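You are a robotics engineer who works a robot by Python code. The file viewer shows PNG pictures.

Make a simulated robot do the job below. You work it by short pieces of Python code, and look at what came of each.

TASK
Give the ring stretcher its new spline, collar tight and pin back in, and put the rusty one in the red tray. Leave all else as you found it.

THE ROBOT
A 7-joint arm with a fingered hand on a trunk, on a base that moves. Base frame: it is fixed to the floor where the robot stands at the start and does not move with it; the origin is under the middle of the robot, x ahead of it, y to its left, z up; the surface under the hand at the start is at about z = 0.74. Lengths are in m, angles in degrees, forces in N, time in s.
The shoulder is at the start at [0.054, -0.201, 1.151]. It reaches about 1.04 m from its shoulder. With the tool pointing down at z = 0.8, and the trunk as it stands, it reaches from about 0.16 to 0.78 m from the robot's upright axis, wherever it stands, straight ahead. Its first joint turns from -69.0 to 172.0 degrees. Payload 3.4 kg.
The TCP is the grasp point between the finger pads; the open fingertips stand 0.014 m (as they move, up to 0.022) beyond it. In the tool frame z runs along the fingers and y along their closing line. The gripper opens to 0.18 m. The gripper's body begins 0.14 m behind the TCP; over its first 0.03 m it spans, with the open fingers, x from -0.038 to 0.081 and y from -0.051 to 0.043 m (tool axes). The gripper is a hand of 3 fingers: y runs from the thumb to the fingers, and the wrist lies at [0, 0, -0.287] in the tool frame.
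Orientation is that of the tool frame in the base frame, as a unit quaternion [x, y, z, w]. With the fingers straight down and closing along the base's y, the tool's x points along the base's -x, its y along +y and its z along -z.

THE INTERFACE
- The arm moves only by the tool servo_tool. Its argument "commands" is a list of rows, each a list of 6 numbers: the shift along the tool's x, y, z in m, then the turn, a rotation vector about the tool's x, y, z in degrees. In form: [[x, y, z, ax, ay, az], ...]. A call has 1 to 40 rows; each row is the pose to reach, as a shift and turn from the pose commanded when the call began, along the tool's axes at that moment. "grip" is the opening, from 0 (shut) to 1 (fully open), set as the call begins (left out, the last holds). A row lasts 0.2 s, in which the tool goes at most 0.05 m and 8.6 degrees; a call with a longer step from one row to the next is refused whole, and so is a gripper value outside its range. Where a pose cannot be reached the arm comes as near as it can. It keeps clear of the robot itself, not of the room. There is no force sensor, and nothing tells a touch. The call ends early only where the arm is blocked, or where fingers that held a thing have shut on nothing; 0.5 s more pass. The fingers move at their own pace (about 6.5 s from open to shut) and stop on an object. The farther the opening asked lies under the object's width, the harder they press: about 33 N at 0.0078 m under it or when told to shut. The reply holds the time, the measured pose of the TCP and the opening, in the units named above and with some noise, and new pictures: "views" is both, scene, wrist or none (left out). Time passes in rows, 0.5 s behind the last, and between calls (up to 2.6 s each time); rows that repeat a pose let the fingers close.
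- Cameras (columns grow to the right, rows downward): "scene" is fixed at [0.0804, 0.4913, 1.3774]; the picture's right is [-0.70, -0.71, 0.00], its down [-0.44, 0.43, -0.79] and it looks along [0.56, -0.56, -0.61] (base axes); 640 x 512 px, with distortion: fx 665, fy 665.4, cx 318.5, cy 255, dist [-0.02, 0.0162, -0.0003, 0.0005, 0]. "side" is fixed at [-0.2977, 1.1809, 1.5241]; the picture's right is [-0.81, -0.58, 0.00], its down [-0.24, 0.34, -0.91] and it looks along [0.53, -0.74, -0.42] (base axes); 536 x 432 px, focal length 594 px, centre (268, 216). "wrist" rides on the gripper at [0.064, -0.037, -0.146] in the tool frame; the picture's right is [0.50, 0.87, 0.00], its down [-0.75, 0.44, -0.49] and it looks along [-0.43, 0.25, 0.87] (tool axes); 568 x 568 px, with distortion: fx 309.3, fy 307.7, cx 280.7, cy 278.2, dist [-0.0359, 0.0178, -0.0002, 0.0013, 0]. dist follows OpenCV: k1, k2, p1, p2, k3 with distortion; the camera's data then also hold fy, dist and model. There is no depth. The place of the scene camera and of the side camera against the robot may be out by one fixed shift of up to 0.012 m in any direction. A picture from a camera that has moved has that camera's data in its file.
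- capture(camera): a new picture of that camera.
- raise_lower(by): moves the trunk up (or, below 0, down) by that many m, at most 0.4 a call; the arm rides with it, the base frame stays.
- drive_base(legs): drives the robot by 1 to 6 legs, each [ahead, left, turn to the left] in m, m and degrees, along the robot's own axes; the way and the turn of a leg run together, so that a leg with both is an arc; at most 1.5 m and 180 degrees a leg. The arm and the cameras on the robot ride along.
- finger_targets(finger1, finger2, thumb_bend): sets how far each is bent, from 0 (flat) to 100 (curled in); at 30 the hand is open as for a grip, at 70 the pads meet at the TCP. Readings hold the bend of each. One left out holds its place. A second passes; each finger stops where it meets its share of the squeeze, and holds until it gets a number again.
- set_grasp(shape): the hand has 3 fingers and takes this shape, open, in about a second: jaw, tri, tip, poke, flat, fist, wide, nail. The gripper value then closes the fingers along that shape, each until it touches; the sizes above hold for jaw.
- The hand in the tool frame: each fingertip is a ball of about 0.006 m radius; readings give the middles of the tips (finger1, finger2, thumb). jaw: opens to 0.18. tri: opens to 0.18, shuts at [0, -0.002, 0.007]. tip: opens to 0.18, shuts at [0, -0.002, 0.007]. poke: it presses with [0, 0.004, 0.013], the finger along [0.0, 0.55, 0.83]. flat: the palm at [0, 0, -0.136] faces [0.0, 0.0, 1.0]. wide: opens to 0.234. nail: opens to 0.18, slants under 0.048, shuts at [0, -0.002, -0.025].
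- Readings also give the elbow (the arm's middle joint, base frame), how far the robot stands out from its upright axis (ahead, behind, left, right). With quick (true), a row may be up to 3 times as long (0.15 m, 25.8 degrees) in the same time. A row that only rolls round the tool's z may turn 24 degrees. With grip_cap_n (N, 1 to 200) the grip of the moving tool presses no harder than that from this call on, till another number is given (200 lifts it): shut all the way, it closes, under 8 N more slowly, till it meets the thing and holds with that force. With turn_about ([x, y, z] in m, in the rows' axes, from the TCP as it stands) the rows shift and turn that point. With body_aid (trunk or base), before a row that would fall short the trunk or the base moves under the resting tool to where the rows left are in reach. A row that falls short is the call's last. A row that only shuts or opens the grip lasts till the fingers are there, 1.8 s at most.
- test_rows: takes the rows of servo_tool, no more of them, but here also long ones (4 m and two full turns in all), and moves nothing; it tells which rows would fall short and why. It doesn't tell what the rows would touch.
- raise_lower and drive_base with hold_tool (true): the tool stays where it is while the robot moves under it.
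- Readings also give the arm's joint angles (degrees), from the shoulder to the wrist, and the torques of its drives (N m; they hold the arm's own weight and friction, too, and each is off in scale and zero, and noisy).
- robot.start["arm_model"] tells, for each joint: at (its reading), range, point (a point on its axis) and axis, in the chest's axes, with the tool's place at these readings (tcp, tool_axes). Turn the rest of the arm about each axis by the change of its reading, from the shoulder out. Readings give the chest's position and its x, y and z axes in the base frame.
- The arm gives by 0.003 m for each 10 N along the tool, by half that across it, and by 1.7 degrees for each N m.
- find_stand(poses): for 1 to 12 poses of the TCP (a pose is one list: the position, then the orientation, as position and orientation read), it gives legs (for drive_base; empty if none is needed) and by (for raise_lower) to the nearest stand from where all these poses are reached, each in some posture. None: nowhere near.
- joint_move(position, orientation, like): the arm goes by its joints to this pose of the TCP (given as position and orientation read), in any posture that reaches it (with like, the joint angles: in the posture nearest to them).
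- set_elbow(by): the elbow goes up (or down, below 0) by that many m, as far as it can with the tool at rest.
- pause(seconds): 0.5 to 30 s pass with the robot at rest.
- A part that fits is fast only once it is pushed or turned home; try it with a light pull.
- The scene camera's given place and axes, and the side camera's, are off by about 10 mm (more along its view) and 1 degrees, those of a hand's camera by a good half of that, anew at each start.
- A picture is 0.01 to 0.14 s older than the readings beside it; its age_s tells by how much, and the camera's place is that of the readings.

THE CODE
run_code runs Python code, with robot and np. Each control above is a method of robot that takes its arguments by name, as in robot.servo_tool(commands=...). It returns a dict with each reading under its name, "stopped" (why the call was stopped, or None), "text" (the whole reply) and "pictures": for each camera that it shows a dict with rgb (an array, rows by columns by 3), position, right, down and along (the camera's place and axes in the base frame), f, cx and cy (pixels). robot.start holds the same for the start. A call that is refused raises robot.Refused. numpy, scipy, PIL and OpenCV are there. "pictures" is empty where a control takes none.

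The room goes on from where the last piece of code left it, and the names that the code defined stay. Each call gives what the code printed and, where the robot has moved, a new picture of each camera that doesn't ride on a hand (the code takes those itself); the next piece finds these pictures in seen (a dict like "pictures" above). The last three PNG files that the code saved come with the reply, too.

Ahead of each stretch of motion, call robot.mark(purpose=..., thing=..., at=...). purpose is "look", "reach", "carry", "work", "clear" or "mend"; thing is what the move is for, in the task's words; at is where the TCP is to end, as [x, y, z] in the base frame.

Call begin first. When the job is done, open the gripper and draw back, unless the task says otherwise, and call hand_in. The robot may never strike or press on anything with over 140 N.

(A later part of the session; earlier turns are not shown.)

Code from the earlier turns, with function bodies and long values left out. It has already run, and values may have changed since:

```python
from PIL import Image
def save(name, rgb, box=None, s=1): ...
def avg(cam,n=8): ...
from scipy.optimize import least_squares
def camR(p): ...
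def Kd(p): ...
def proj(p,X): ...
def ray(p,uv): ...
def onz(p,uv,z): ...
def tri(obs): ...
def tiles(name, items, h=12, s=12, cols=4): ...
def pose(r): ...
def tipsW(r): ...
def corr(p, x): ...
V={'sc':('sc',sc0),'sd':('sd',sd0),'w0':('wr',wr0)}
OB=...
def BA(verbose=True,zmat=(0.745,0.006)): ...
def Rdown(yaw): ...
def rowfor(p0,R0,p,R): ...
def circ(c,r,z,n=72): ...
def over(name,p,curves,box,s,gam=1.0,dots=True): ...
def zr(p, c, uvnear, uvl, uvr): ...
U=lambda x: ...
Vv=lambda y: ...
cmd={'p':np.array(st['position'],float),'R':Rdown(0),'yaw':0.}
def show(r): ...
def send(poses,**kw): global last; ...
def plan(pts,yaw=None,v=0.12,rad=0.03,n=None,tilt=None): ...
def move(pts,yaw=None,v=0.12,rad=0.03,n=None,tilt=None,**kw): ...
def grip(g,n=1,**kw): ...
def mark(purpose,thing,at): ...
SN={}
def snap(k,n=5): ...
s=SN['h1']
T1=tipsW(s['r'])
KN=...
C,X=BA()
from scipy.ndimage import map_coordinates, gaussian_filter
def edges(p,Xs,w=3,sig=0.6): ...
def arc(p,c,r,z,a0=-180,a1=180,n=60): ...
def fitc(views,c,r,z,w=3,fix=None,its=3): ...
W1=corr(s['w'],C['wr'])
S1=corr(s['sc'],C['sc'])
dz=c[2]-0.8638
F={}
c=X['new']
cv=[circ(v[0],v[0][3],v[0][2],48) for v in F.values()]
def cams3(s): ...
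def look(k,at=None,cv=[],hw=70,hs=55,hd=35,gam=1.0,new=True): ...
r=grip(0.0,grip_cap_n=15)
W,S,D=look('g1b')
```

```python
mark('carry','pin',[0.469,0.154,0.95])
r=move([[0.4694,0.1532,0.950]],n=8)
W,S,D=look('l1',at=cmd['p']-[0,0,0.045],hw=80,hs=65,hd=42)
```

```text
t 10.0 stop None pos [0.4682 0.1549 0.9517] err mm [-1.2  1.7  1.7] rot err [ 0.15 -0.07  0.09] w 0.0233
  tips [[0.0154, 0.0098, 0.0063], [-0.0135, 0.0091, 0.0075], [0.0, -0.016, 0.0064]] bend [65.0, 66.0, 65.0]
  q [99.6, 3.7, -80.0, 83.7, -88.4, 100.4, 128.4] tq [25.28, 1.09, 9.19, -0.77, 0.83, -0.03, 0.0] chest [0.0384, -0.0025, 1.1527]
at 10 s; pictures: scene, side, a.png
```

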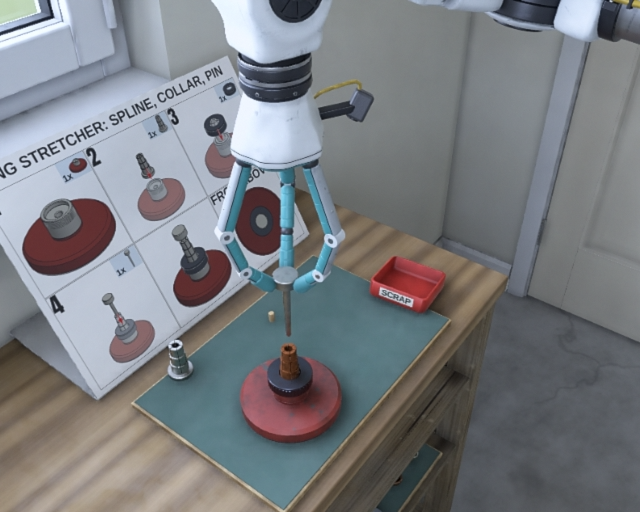

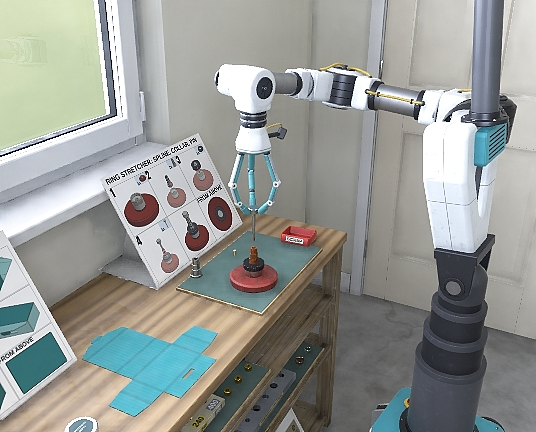

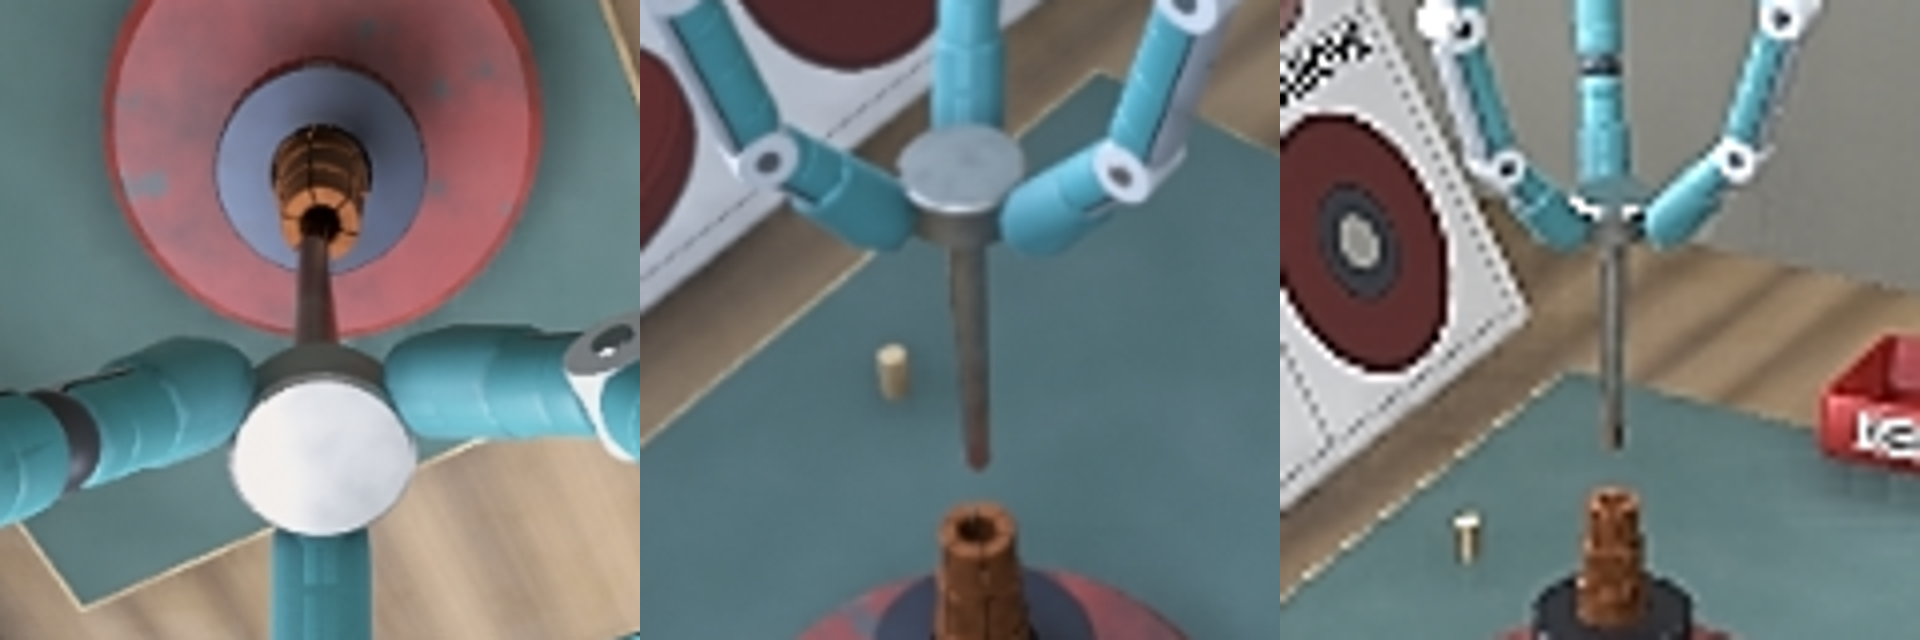

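```python
def crop2uv(k,i,xy,at,h):
    p=cams3(SN[k])[i]; u,v=proj(p,at)[0].astype(int); s=640/(2*h); return np.array([(xy[0]-640*i+.5)/s-.5+u-h,(xy[1]+.5)/s-.5+v-h])
at=cmd['p']-[0,0,0.045]
a=crop2uv('l1',0,(315,246),at,80); b=crop2uv('l1',1,(977,461),at,65); c_=crop2uv('l1',2,(1614,443),at,42)
tiles('a.png',[(W,a,'w'),(S,b,'s'),(D,c_,'d')],h=14,s=14,cols=3)
print(tri([(W,a),(S,b),(D,c_)]))
print('head',fitc([(W,-180,180),(S,-180,180)],[.4675,.155],.0126,.9505))
print('rusty top',fitc([(W,60,140),(W,-140,-60),(S,70,290)],[.4687,.154],.0086,.845,w=2))
print('rusty bore',fitc([(W,-100,100),(S,-180,180)],[.4687,.154],.0045,.845,w=2))
print('collar',fitc([(W,-130,130),(S,-140,140)],[.4687,.1539],.0258,.8035))
print('new',fitc([(W,-180,180),(S,-180,180)],X['new'],.0085,.7982,w=2))
save('b.png',W['rgb'],None,2)
for k in SN:
    w=SN[k]['w']; R=camR(w); print(k,((np.array(SN[k]['r']['position'])-w['position'])@R.T*1000).round(1),((SN[k]['cmd']['p']-w['position'])@R.T*1000).round(1))
```

```text
(array([0.46989092, 0.15203444, 0.86257906]), [array([ 1. , -1.2]), array([-0.4, -0.2]), array([-0.4, -0.1])])
head (array([0.4673, 0.1544, 0.951 , 0.0135]), 0.42, 89)
rusty top (array([0.4687, 0.1525, 0.8421, 0.0077]), 0.43, 114)
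rusty bore (array([0.4701, 0.154 , 0.8418, 0.0037]), 0.27, 120)
collar (array([0.4702, 0.1546, 0.803 , 0.0258]), 0.32, 111)
new (array([0.6016, 0.2198, 0.7985, 0.0084]), 0.42, 81)
h1 [ -1.6  -8.4 162.4] [ -2.7  -8.7 162.4]
g1 [ -1.4  -8.5 162. ] [ -2.2  -9.7 162.1]
g1b [ -1.5  -8.5 162. ] [ -2.   -9.4 161.8]
l1 [  1.1  -9.  162.6] [ -0.6 -10.9 163.5]
at 10 s; pictures: a.png, b.png
```

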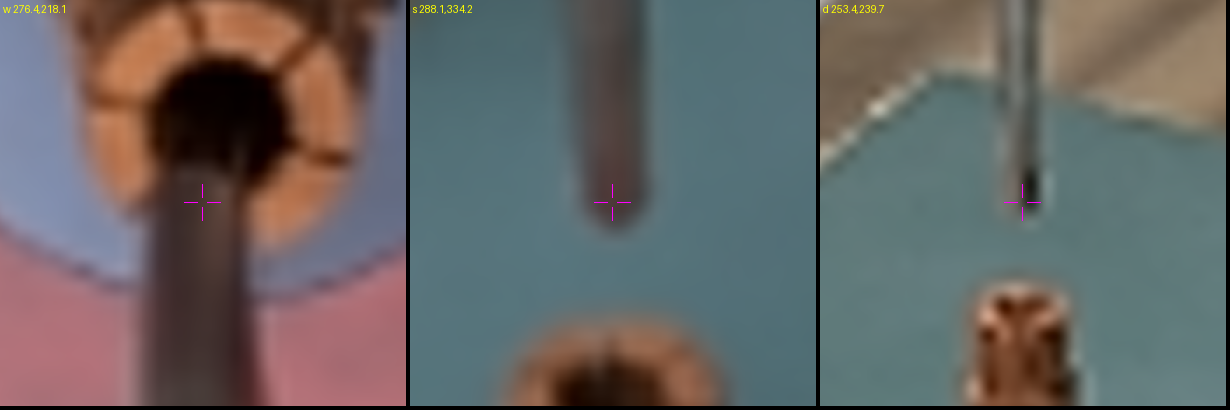

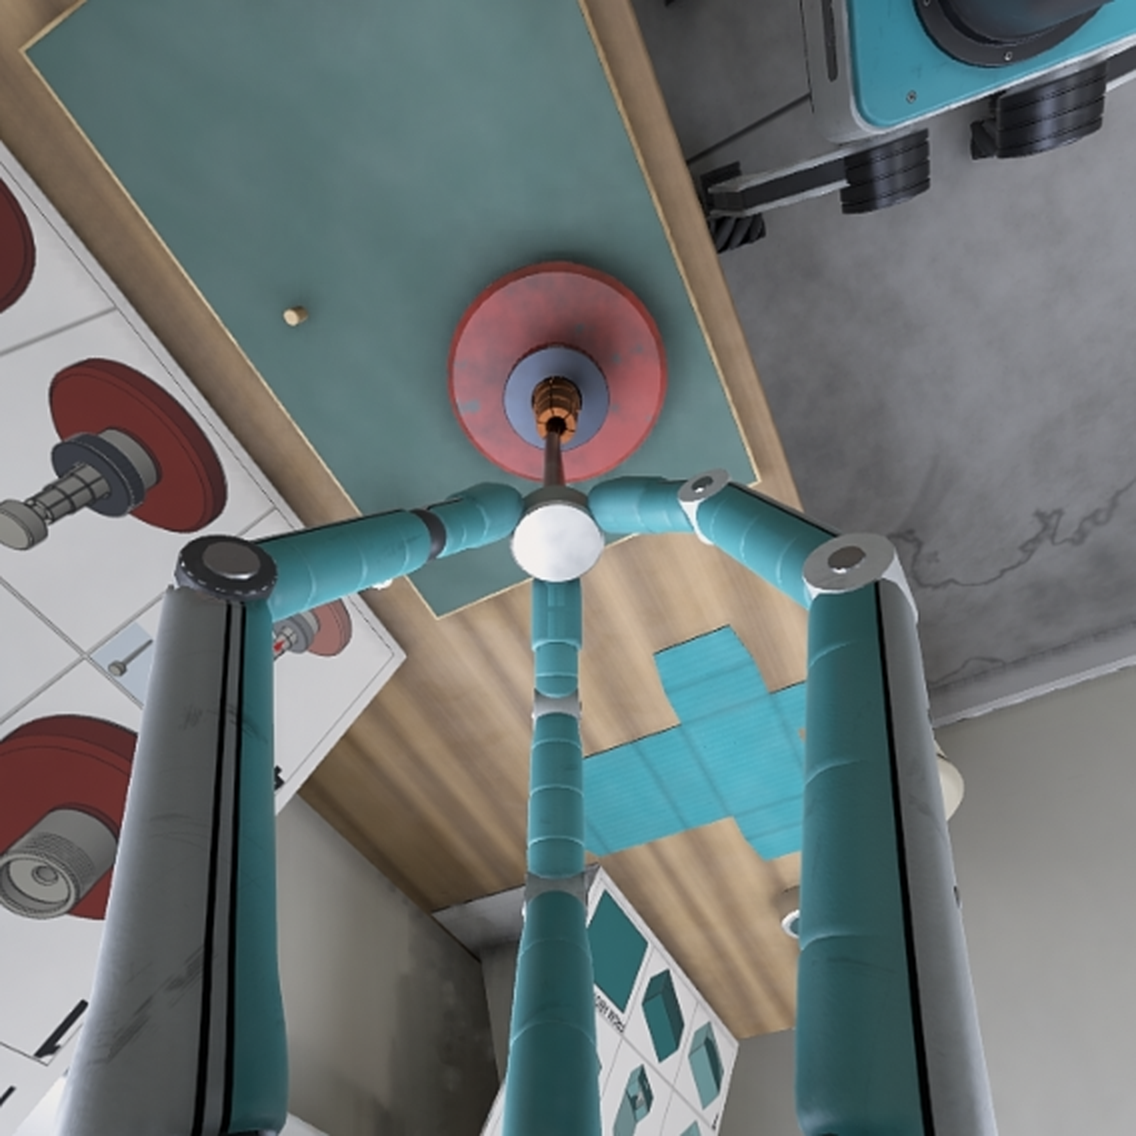

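```python
NEW=np.array([0.6011,0.2197,0.7982]); AX=np.array([0.4687,0.1539])
mark('carry','pin',[0.603,0.219,0.853])
r=move([[0.56,0.197,0.948],[0.6039,0.2187,0.925],[0.6039,0.2187,0.897]],tilt=[1.5,1.6],n=11,rad=0.04)
W,S,D=look('p1',at=cmd['p']-[0,0,0.07],hw=65,hs=55,hd=42)
tiles('b.png',[(p,proj(p,NEW)[0],'') for p in (W,S,D)],h=16,s=14,cols=3)
def camchk(k):
    w=SN[k]['w']; R=camR(w); print(k,((np.array(SN[k]['r']['position'])-w['position'])@R.T*1000).round(1),((SN[k]['cmd']['p']-w['position'])@R.T*1000).round(1))
camchk('p1')
```

```text
t 12.7 stop None pos [0.6042 0.2196 0.8995] err mm [0.3 0.9 2.5] rot err [-0.22 -0.13  0.2 ] w 0.0238
  tips [[0.0154, 0.0098, 0.0063], [-0.0139, 0.0087, 0.0052], [0.0007, -0.0159, 0.0065]] bend [65.0, 66.0, 65.0]
  q [97.4, -11.8, -83.6, 42.2, -92.4, 94.5, 101.8] tq [27.33, 1.85, 6.61, 0.2, 0.63, -0.21, 0.03] chest [0.039, -0.0021, 1.1519]
p1 [ -1.7  -7.2 159.5] [ -1.8  -9.3 161.2]
at 13 s; pictures: scene, side, a.png, b.png
```

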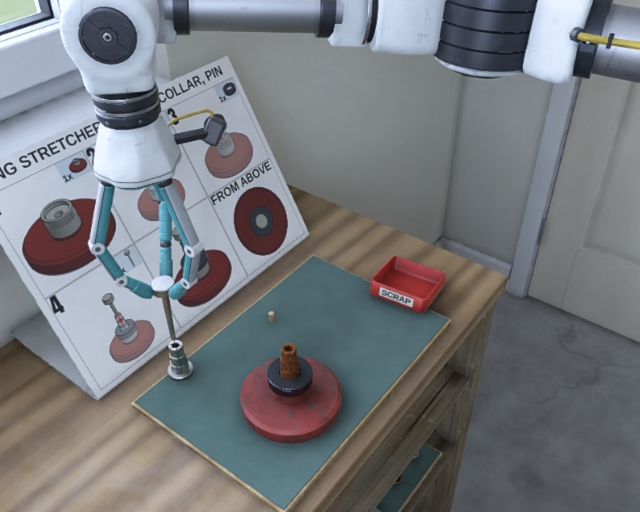

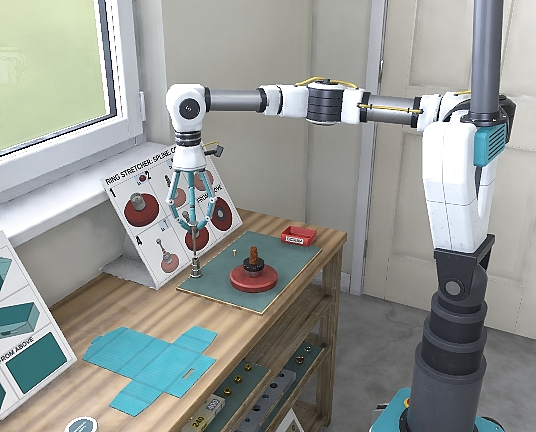

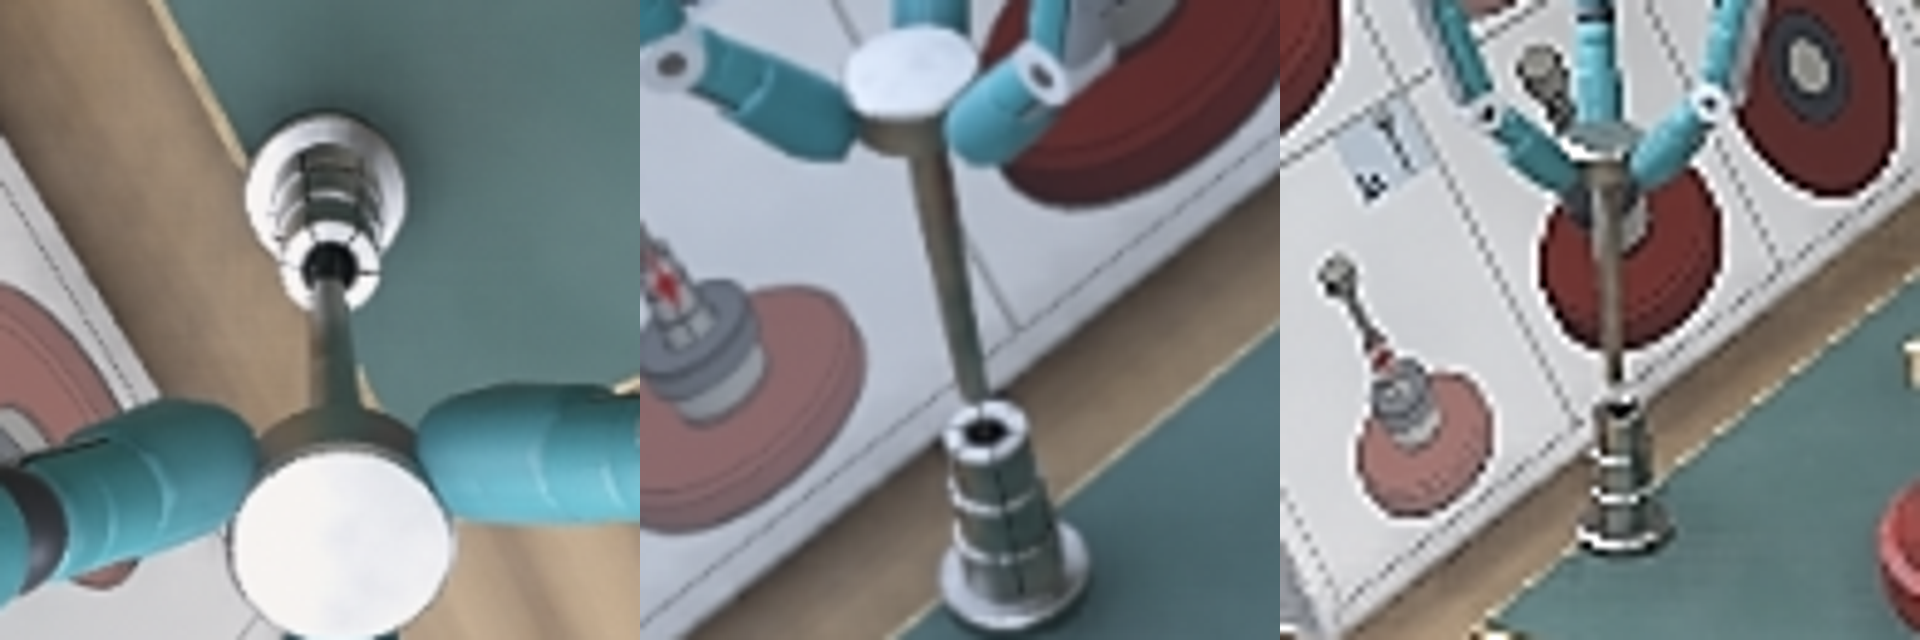

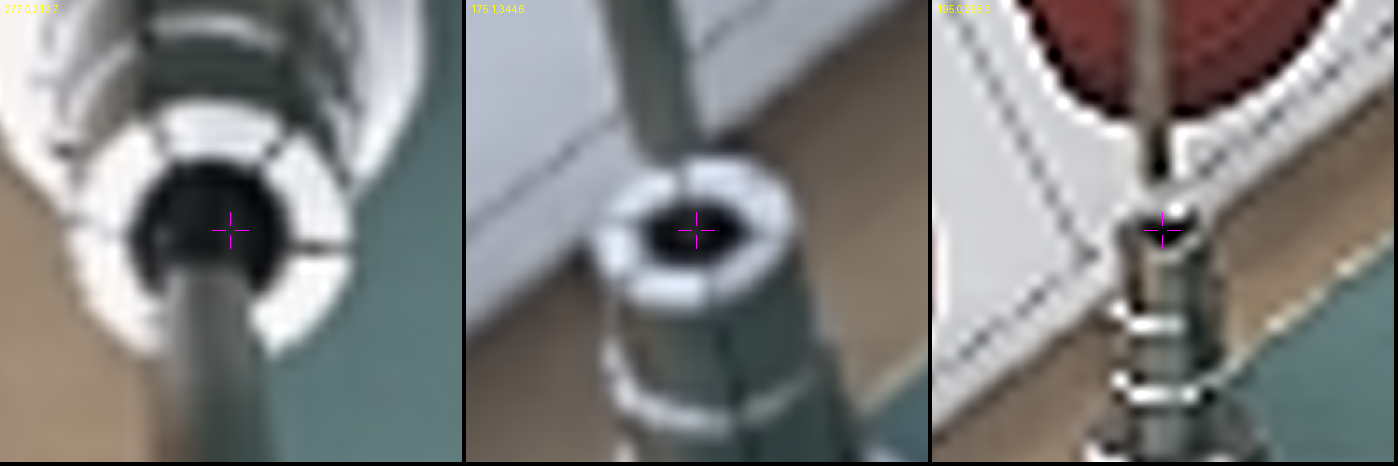

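```python
A_=np.array
b,_=tri([(W,A_([275.6,219.2])),(S,A_([175.1,344.7]))]); t,e=tri([(W,A_([275.6,223.6])),(S,A_([173.2,338.2]))])
print(b,_,t,e,(t-b)*1000)
print('head',fitc([(W,-180,180),(S,-180,180)],[.602,.220],.0126,.897))
```

```text
[0.60202124 0.22163588 0.79953303] [array([ 1.2, -2.5]), array([-1.9, -0.4])] [0.60245467 0.2217485  0.81045777] [array([ 1. , -2.2]), array([-1.6, -0.4])] [ 0.43343586  0.11262522 10.92473832]
head (array([0.6031, 0.2196, 0.8971, 0.0124]), 0.19, 120)
at 13 s; pictures: none, as the robot has not moved
```

```python
r=move([[0.6034,0.2186,0.888],[0.6031,0.2186,0.849]],n=7)
W,S,D=look('p2',at=cmd['p']-[0,0,0.04],hw=65,hs=55,hd=42); camchk('p2')
print('head',fitc([(W,-180,180),(S,-180,180)],[.602,.220],.0126,.850))
for k,z in (('p1',.897),('p2',.85)):
    w,s_,d=cams3(SN[k]); print(k,fitc([(s_,-180,180)],[.6025,.2196],.0126,z,fix='x'))
    f=fitc([(w,-180,180)],[.6025,.2196],.0126,z,fix='z')[0]; print(proj(w,f[:3]))
```

```text
t 14.4 stop None pos [0.6014 0.2199 0.8503] err mm [-1.7  1.3  1.3] rot err [-0.26 -0.02  0.09] w 0.0232
  tips [[0.0154, 0.0098, 0.0063], [-0.0144, 0.0079, 0.0069], [-0.0001, -0.0174, 0.007]] bend [65.0, 66.0, 65.0]
  q [93.5, -11.2, -85.5, 43.2, -93.8, 91.0, 102.1] tq [27.01, 0.52, 6.86, 0.74, 0.91, -0.16, -0.04] chest [0.039, -0.002, 1.1519]
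p2 [ -0.2  -7.8 162.3] [ -2.3  -9.  163. ]
head (array([0.602 , 0.2193, 0.8487, 0.0126]), 0.2, 120)
p1 (array([0.6025, 0.2197, 0.8971, 0.013 ]), 0.26, 59)
[[277.77381581 271.30249966]]
p2 (array([0.6025, 0.2183, 0.8478, 0.0125]), 0.22, 60)
[[277.22014128 271.31527373]]
at 14 s; pictures: scene, side, a.png
```

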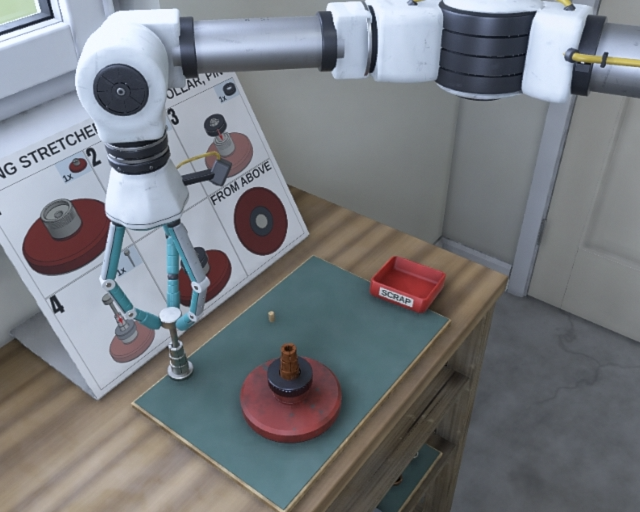

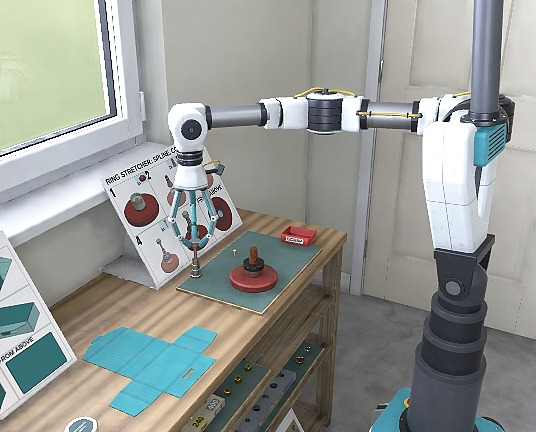

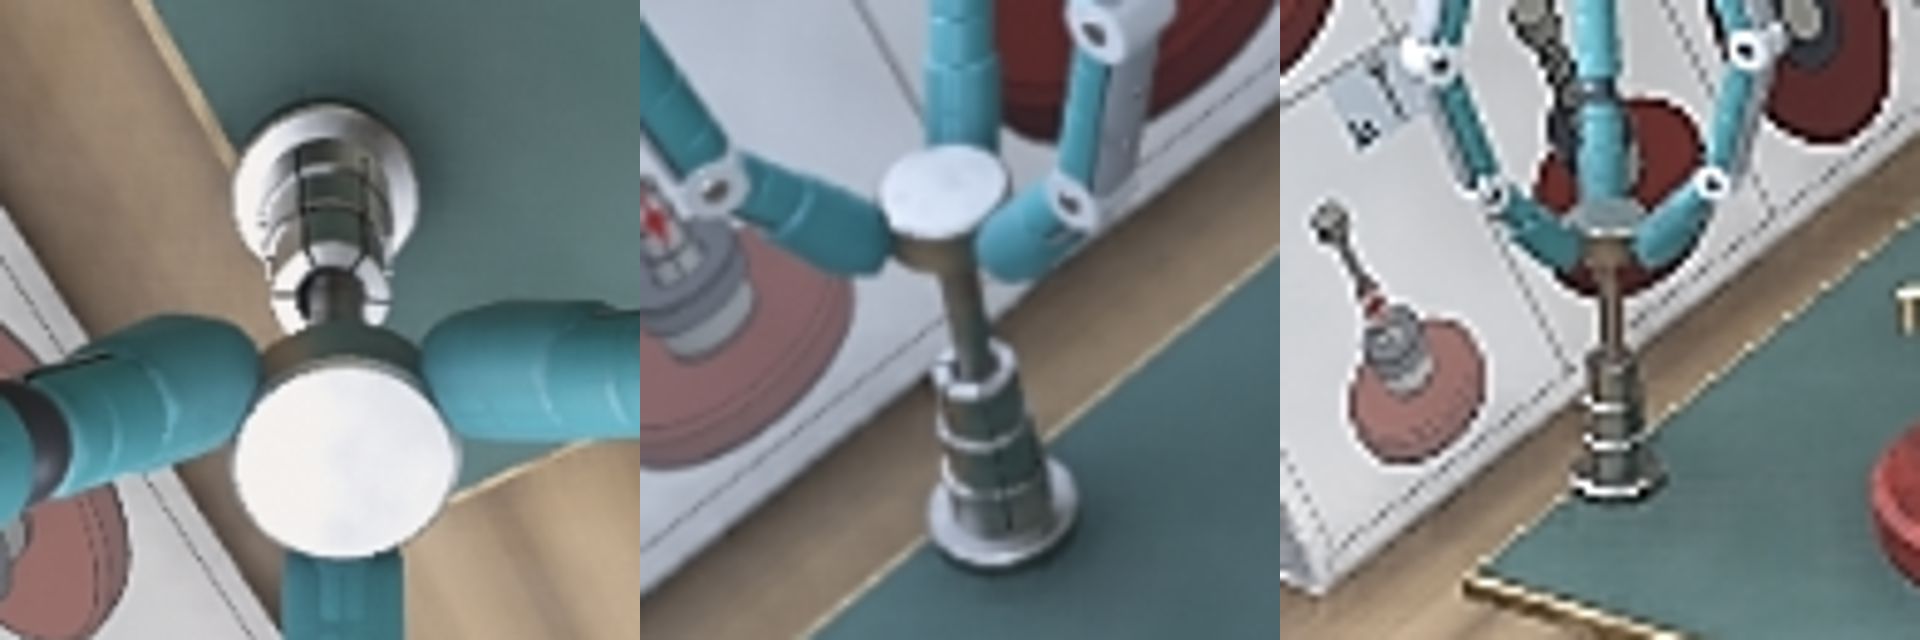

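```python
r=move([[0.6033,0.2186,0.843]],n=2)
W,S,D=look('p3',at=cmd['p']-[0,0,0.04],hw=65,hs=55,hd=42); camchk('p3')
print('head',fitc([(W,-180,180),(S,-180,180)],[.602,.2195],.0126,.843))
f=fitc([(W,-180,180)],[.602,.2196],.0126,.843,fix='z')[0]; print(proj(W,f[:3]))
```

```text
t 15.1 stop None pos [0.6026 0.2201 0.8434] err mm [-0.7  1.5  0.4] rot err [0.12 0.25 0.2 ] w 0.0232
  tips [[0.0154, 0.0098, 0.0063], [-0.0144, 0.0079, 0.0069], [-0.0001, -0.0174, 0.007]] bend [65.0, 66.0, 65.0]
  q [93.0, -11.3, -85.6, 42.7, -93.9, 90.5, 101.8] tq [27.17, -0.14, 6.71, 0.25, 0.76, -0.21, -0.14] chest [0.0391, -0.0022, 1.1518]
p3 [ -0.3  -9.2 161.7] [ -1.5 -10.4 161.4]
head (array([0.6035, 0.2211, 0.8419, 0.0126]), 0.2, 110)
[[277.33685437 271.25130887]]
at 15 s; pictures: scene, side, a.png
```

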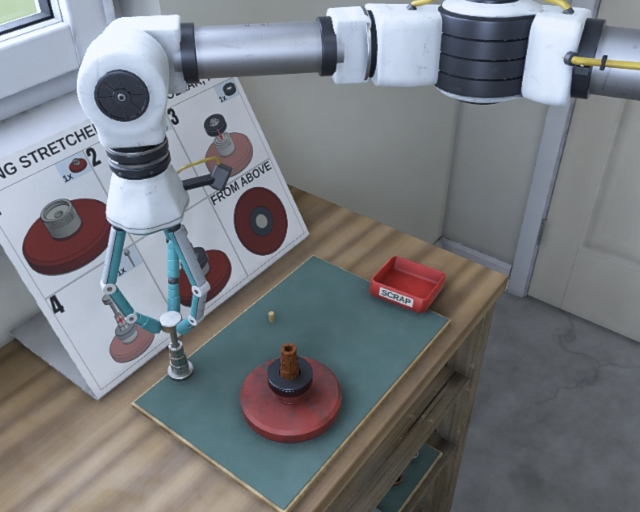

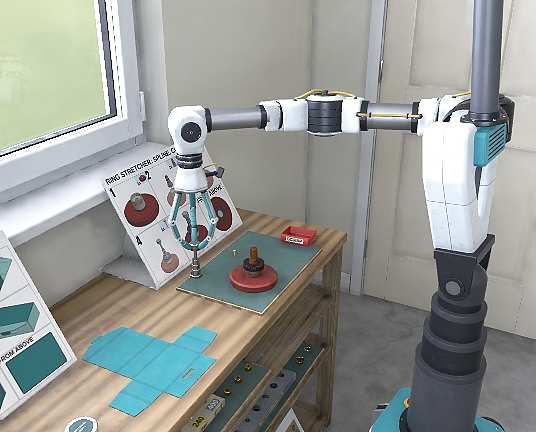

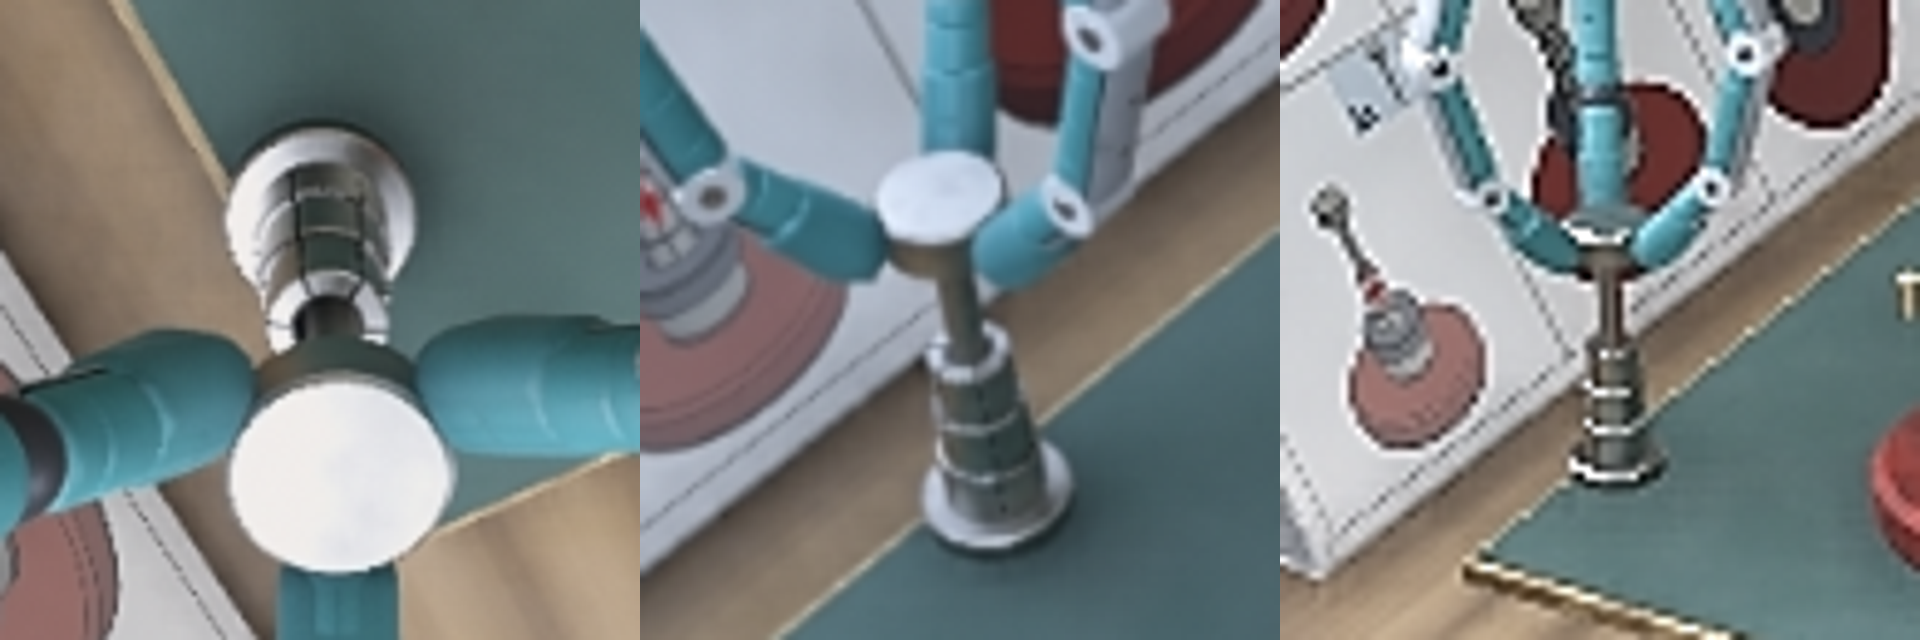

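```python
r=move([[0.6033,0.2184,0.8388]],n=2)
mark('clear','pin',[0.603,0.218,0.88])
r=grip(0.24)
mark('reach','collar',[0.4687,0.154,0.804])
r=move([[0.6033,0.2184,0.89],[0.4692,0.1530,0.89],[0.4692,0.1530,0.835]],yaw=8,tilt=[0,0],n=14,rad=0.025,grip=0.37)
W,S,D=look('c0',at=[.4687,.154,.80],hw=90,hs=65,hd=42); camchk('c0')
print('collar',fitc([(W,-130,130)],AX,.0258,.8033,fix='z'))
over('b.png',S,[],(140,290,220,390),8)
print(r['text'])
```

```text
t 16.1 stop None pos [0.6014 0.2195 0.8404] err mm [-1.9  1.1  1.6] rot err [0.12 0.25 0.2 ] w 0.0232
  tips [[0.0154, 0.0098, 0.0063], [-0.0144, 0.0079, 0.0069], [-0.0001, -0.0174, 0.007]] bend [65.0, 66.0, 65.0]
  q [92.7, -11.2, -85.8, 42.8, -94.0, 90.3, 101.8] tq [27.34, 0.57, 6.67, 0.93, 0.8, -0.07, -0.02] chest [0.039, -0.0022, 1.1519]
t 17.4 stop None pos [0.6014 0.2194 0.8407] err mm [-1.9  1.   1.9] rot err [0.12 0.25 0.2 ] w 0.0434
  tips [[0.0238, 0.0138, 0.0071], [-0.0238, 0.0141, 0.0067], [0.0008, -0.0283, 0.0066]] bend [61.0, 61.0, 60.0]
  q [92.7, -11.2, -85.7, 42.8, -94.0, 90.3, 101.7] tq [26.54, -0.19, 7.07, 0.96, 0.64, -0.05, -0.04] chest [0.0389, -0.0022, 1.1519]
t 20.8 stop None pos [0.4667 0.1541 0.8369] err mm [-2.5  1.1  1.9] rot err [0.21 0.24 0.26] w 0.0667
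  tips [[0.0341, 0.0201, 0.0073], [-0.0333, 0.0207, 0.0066], [0.0002, -0.0403, 0.0072]] bend [55.0, 55.0, 55.0]
  q [91.3, 4.7, -87.1, 85.4, -95.5, 91.9, 162.3] tq [24.0, 0.1, 8.73, 0.14, 0.73, -0.19, -0.03] chest [0.0395, -0.0018, 1.1518]
c0 [ -0.7  -7.4 160.8] [ -3.2  -7.2 163.1]
collar (array([0.4684, 0.1527, 0.8033, 0.0253]), 0.1, 60)
t: 20.8
position: [0.4667, 0.1541, 0.8369]
orientation: [-0.072, 0.997, 0.002, -0.002]
grip_width: 0.0667
shape: jaw
bend: [55.0, 55.0, 55.0]
fingertips: [[0.0341, 0.0201, 0.0073], [-0.0333, 0.0207, 0.0066], [0.0002, -0.0403, 0.0072]]
joint angles: [91.3, 4.7, -87.1, 85.4, -95.5, 91.9, 162.3]
joint torques: [24.0, 0.1, 8.73, 0.14, 0.73, -0.19, -0.03]
elbow: [0.4412, -0.1999, 1.1149]
joints allow a turn about the tool's z of: [10.0, -330.0]
trunk travel left (down, up): [-0.259, 0.284]
robot x, y, heading: [0.0001, 0.0002, 0.1]
stands out: [0.576, 0.255, 0.235, 0.274]
chest position: [0.0395, -0.0018, 1.1518]
chest axes: [[0.993, 0.0001, -0.1179], [0.0, 1.0, 0.0014], [0.1179, -0.0014, 0.993]]
at 21 s; pictures: scene, side, a.png, b.png
```

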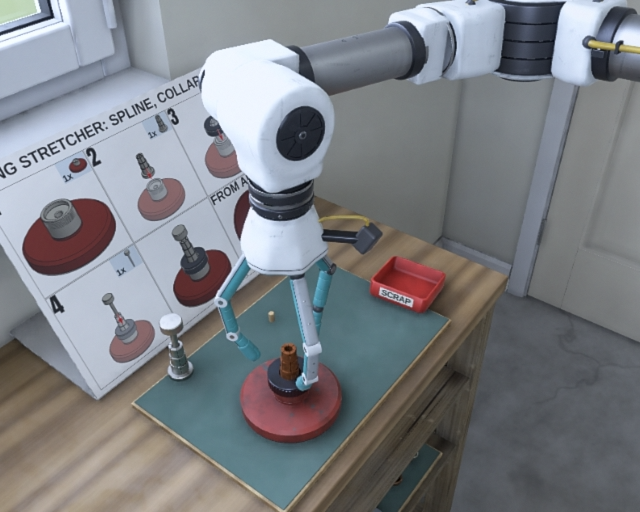

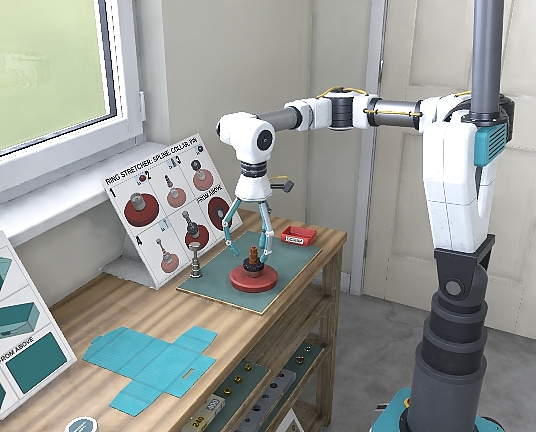

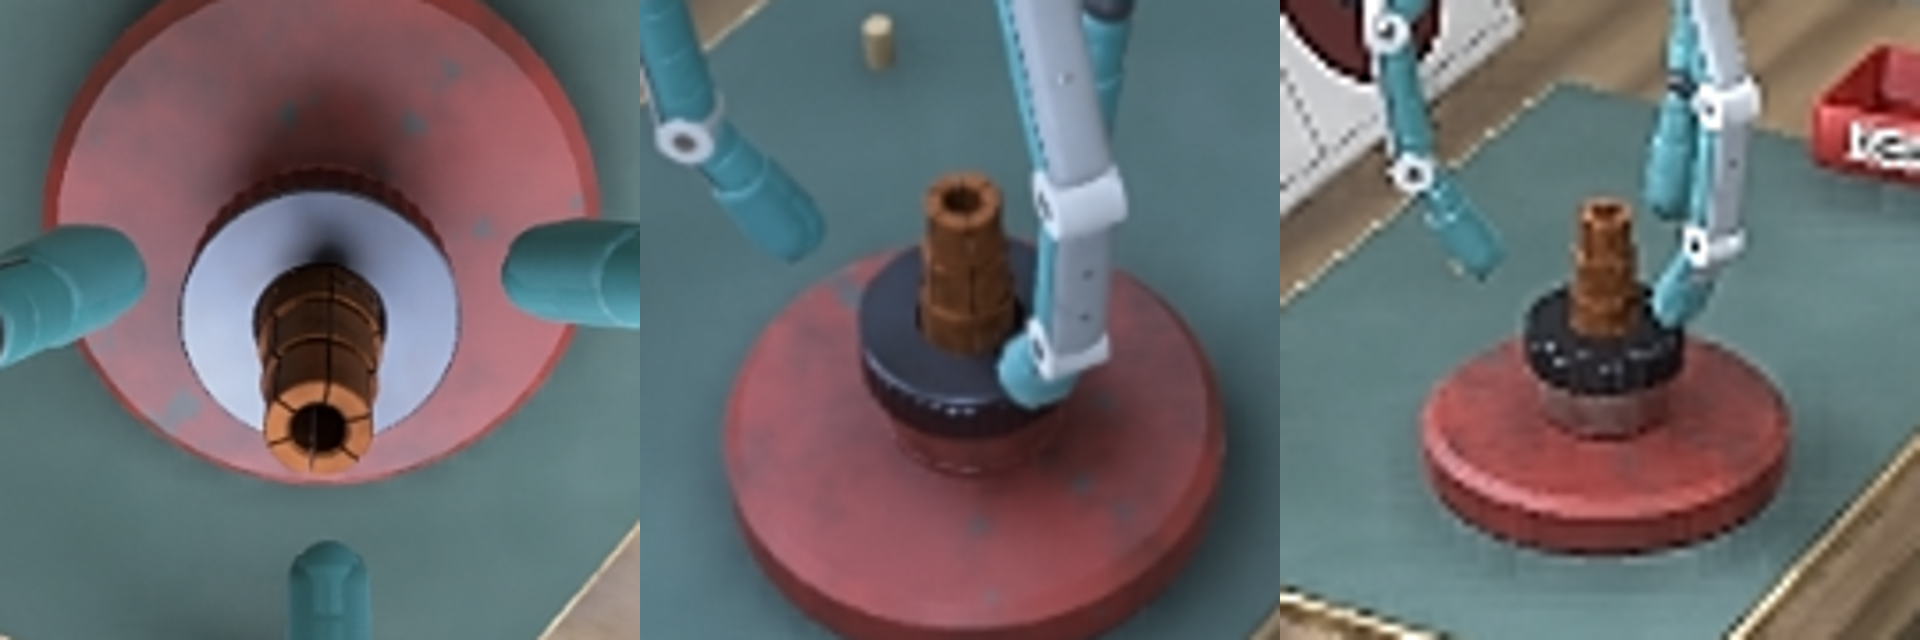

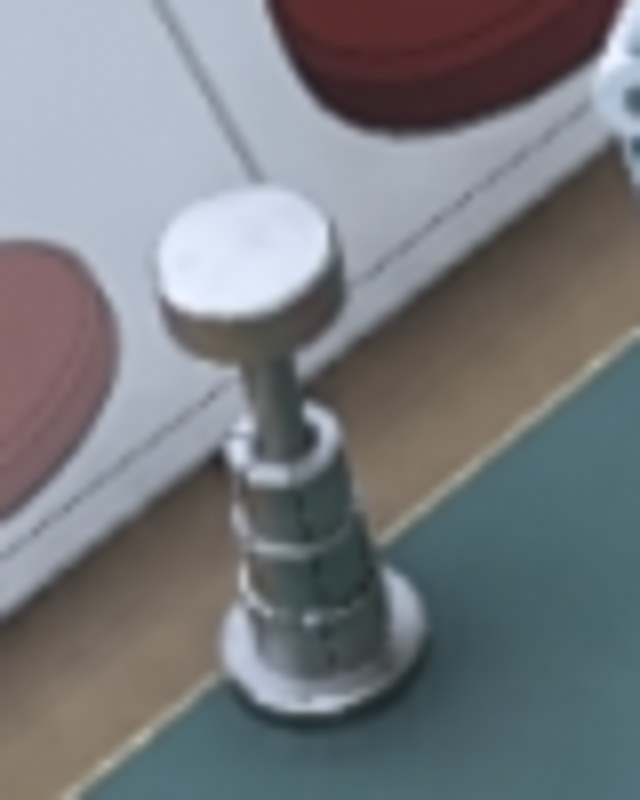

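```python
w=cams3(SN['h1'])[0]; p,R=pose(SN['h1']['r'])
WT={'position':R.inv().apply(w['position']-p),'R':R.inv().apply(camR(w))}; print(WT)
def wcam(k,p=None,R=None):
    s=SN[k]; p=s['cmd']['p'] if p is None else p; R=s['cmd']['R'] if R is None else R
    q=dict(s['w']); q['position']=p+R.apply(WT['position']); q['right'],q['down'],q['along']=R.apply(WT['R']); return q
for k in ('h1','g1','g1b','l1','c0'):
    w=wcam(k); a=75 if k[0]=='g' else 130
    print(k,'cmd',fitc([(w,-a,a)],AX,.0255,.8033,fix='r',w=4)[0],fitc([(w,-a,a)],AX,.0255,.8033,fix='z',w=4)[0],'| base',fitc([(w,-75,75)],AX,.0563,.769,fix='z',w=3)[0],((np.array(SN[k]['r']['position'])-SN[k]['cmd']['p'])*1000).round(1))
w=wcam('c0')
print(fitc([(w,-180,180),(S,70,290)],AX,.0085,.8425,w=4),fitc([(w,-180,180),(S,-180,180)],AX,.0045,.8425,w=3))
```

```text
{'position': array([ 0.07322193, -0.0390747 , -0.15370857]), 'R': array([[ 0.49131235,  0.87097687, -0.00338736],
       [-0.75879527,  0.42611565, -0.49260043],
       [-0.42760017,  0.24459099,  0.87024901]])}
h1 cmd [0.4692 0.1527 0.8053 0.0255] [0.4695 0.1533 0.8033 0.0257] | base [0.4699 0.1532 0.769  0.0559] [-1.   0.6  0.2]
g1 cmd [0.4692 0.1517 0.8062 0.0255] [0.4696 0.1528 0.8033 0.0258] | base [0.47   0.1526 0.769  0.0559] [-0.5  1.2  0.7]
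g1b cmd [0.4688 0.1523 0.8061 0.0255] [0.4691 0.1533 0.8033 0.0258] | base [0.4696 0.1532 0.769  0.056 ] [-0.2  0.9  0.3]
l1 cmd [0.4685 0.1521 0.8047 0.0255] [0.4686 0.1525 0.8033 0.0256] | base [0.4689 0.1523 0.769  0.0556] [-1.2  1.7  1.7]
c0 cmd [0.4711 0.1526 0.8017 0.0255] [0.4706 0.1522 0.8033 0.0253] | base [0.4719 0.1549 0.769  0.0582] [-2.5  1.1  1.9]
(array([0.4721, 0.1515, 0.8365, 0.0055]), 0.32, 98) (array([0.471 , 0.1528, 0.8404, 0.0045]), 0.28, 118)
at 21 s; pictures: none, as the robot has not moved
```

```python
mark('reach','collar',[0.4687,0.154,0.8035])
r=move([[0.4709,0.1525,0.82],[0.4709,0.1525,0.8012]],n=4,grip=0.345)
r=grip(0.0,grip_cap_n=30)
W,S,D=look('c1',at=[.4687,.154,.80],hw=110,hs=65,hd=42); Image.open('a.png').save('b.png')
mark('work','collar',[0.4687,0.154,0.8035])
r=move([cmd['p']+[0,0,0.0001]],yaw=28,n=4)
W,S,D=look('c2',at=[.4687,.154,.80],hw=110,hs=65,hd=42)
```

```text
t 22.2 stop None pos [0.47   0.1547 0.8013] err mm [-0.9  2.2  0.1] rot err [0.1  0.24 0.38] w 0.0614
  tips [[0.0314, 0.0186, 0.0079], [-0.0314, 0.0191, 0.0071], [-0.0009, -0.0368, 0.0073]] bend [56.0, 56.0, 56.0]
  q [88.7, 4.7, -89.1, 84.5, -97.8, 89.5, 161.5] tq [24.39, 0.72, 9.36, 0.48, 0.7, -0.05, -0.1] chest [0.0395, -0.0018, 1.1518]
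t 23.6 stop None pos [0.4695 0.1528 0.801 ] err mm [-1.4  0.3 -0.2] rot err [0.33 0.25 0.26] w 0.0475
  tips [[0.0257, 0.0152, 0.0071], [-0.0243, 0.0134, 0.0077], [0.0005, -0.0276, 0.0066]] bend [60.0, 60.0, 59.0]
  q [88.7, 4.8, -89.0, 84.6, -97.8, 89.4, 161.5] tq [24.88, -0.82, 10.29, 1.35, 0.9, -0.74, -0.05] chest [0.0397, -0.0022, 1.1517]
t 25.0 stop None pos [0.4695 0.1529 0.8011] err mm [-1.4  0.4 -0.2] rot err [ 0.06  0.25 -0.12] w 0.047
  tips [[0.0246, 0.0153, 0.0064], [-0.025, 0.0128, 0.0065], [0.0, -0.0265, 0.0052]] bend [60.0, 60.0, 59.0]
  q [89.2, 4.7, -89.7, 84.5, -97.3, 89.0, 142.0] tq [25.43, -0.29, 11.02, 0.78, 0.74, -0.79, -0.22] chest [0.0393, -0.0025, 1.1517]
at 25 s; pictures: scene, side, b.png, a.png
```

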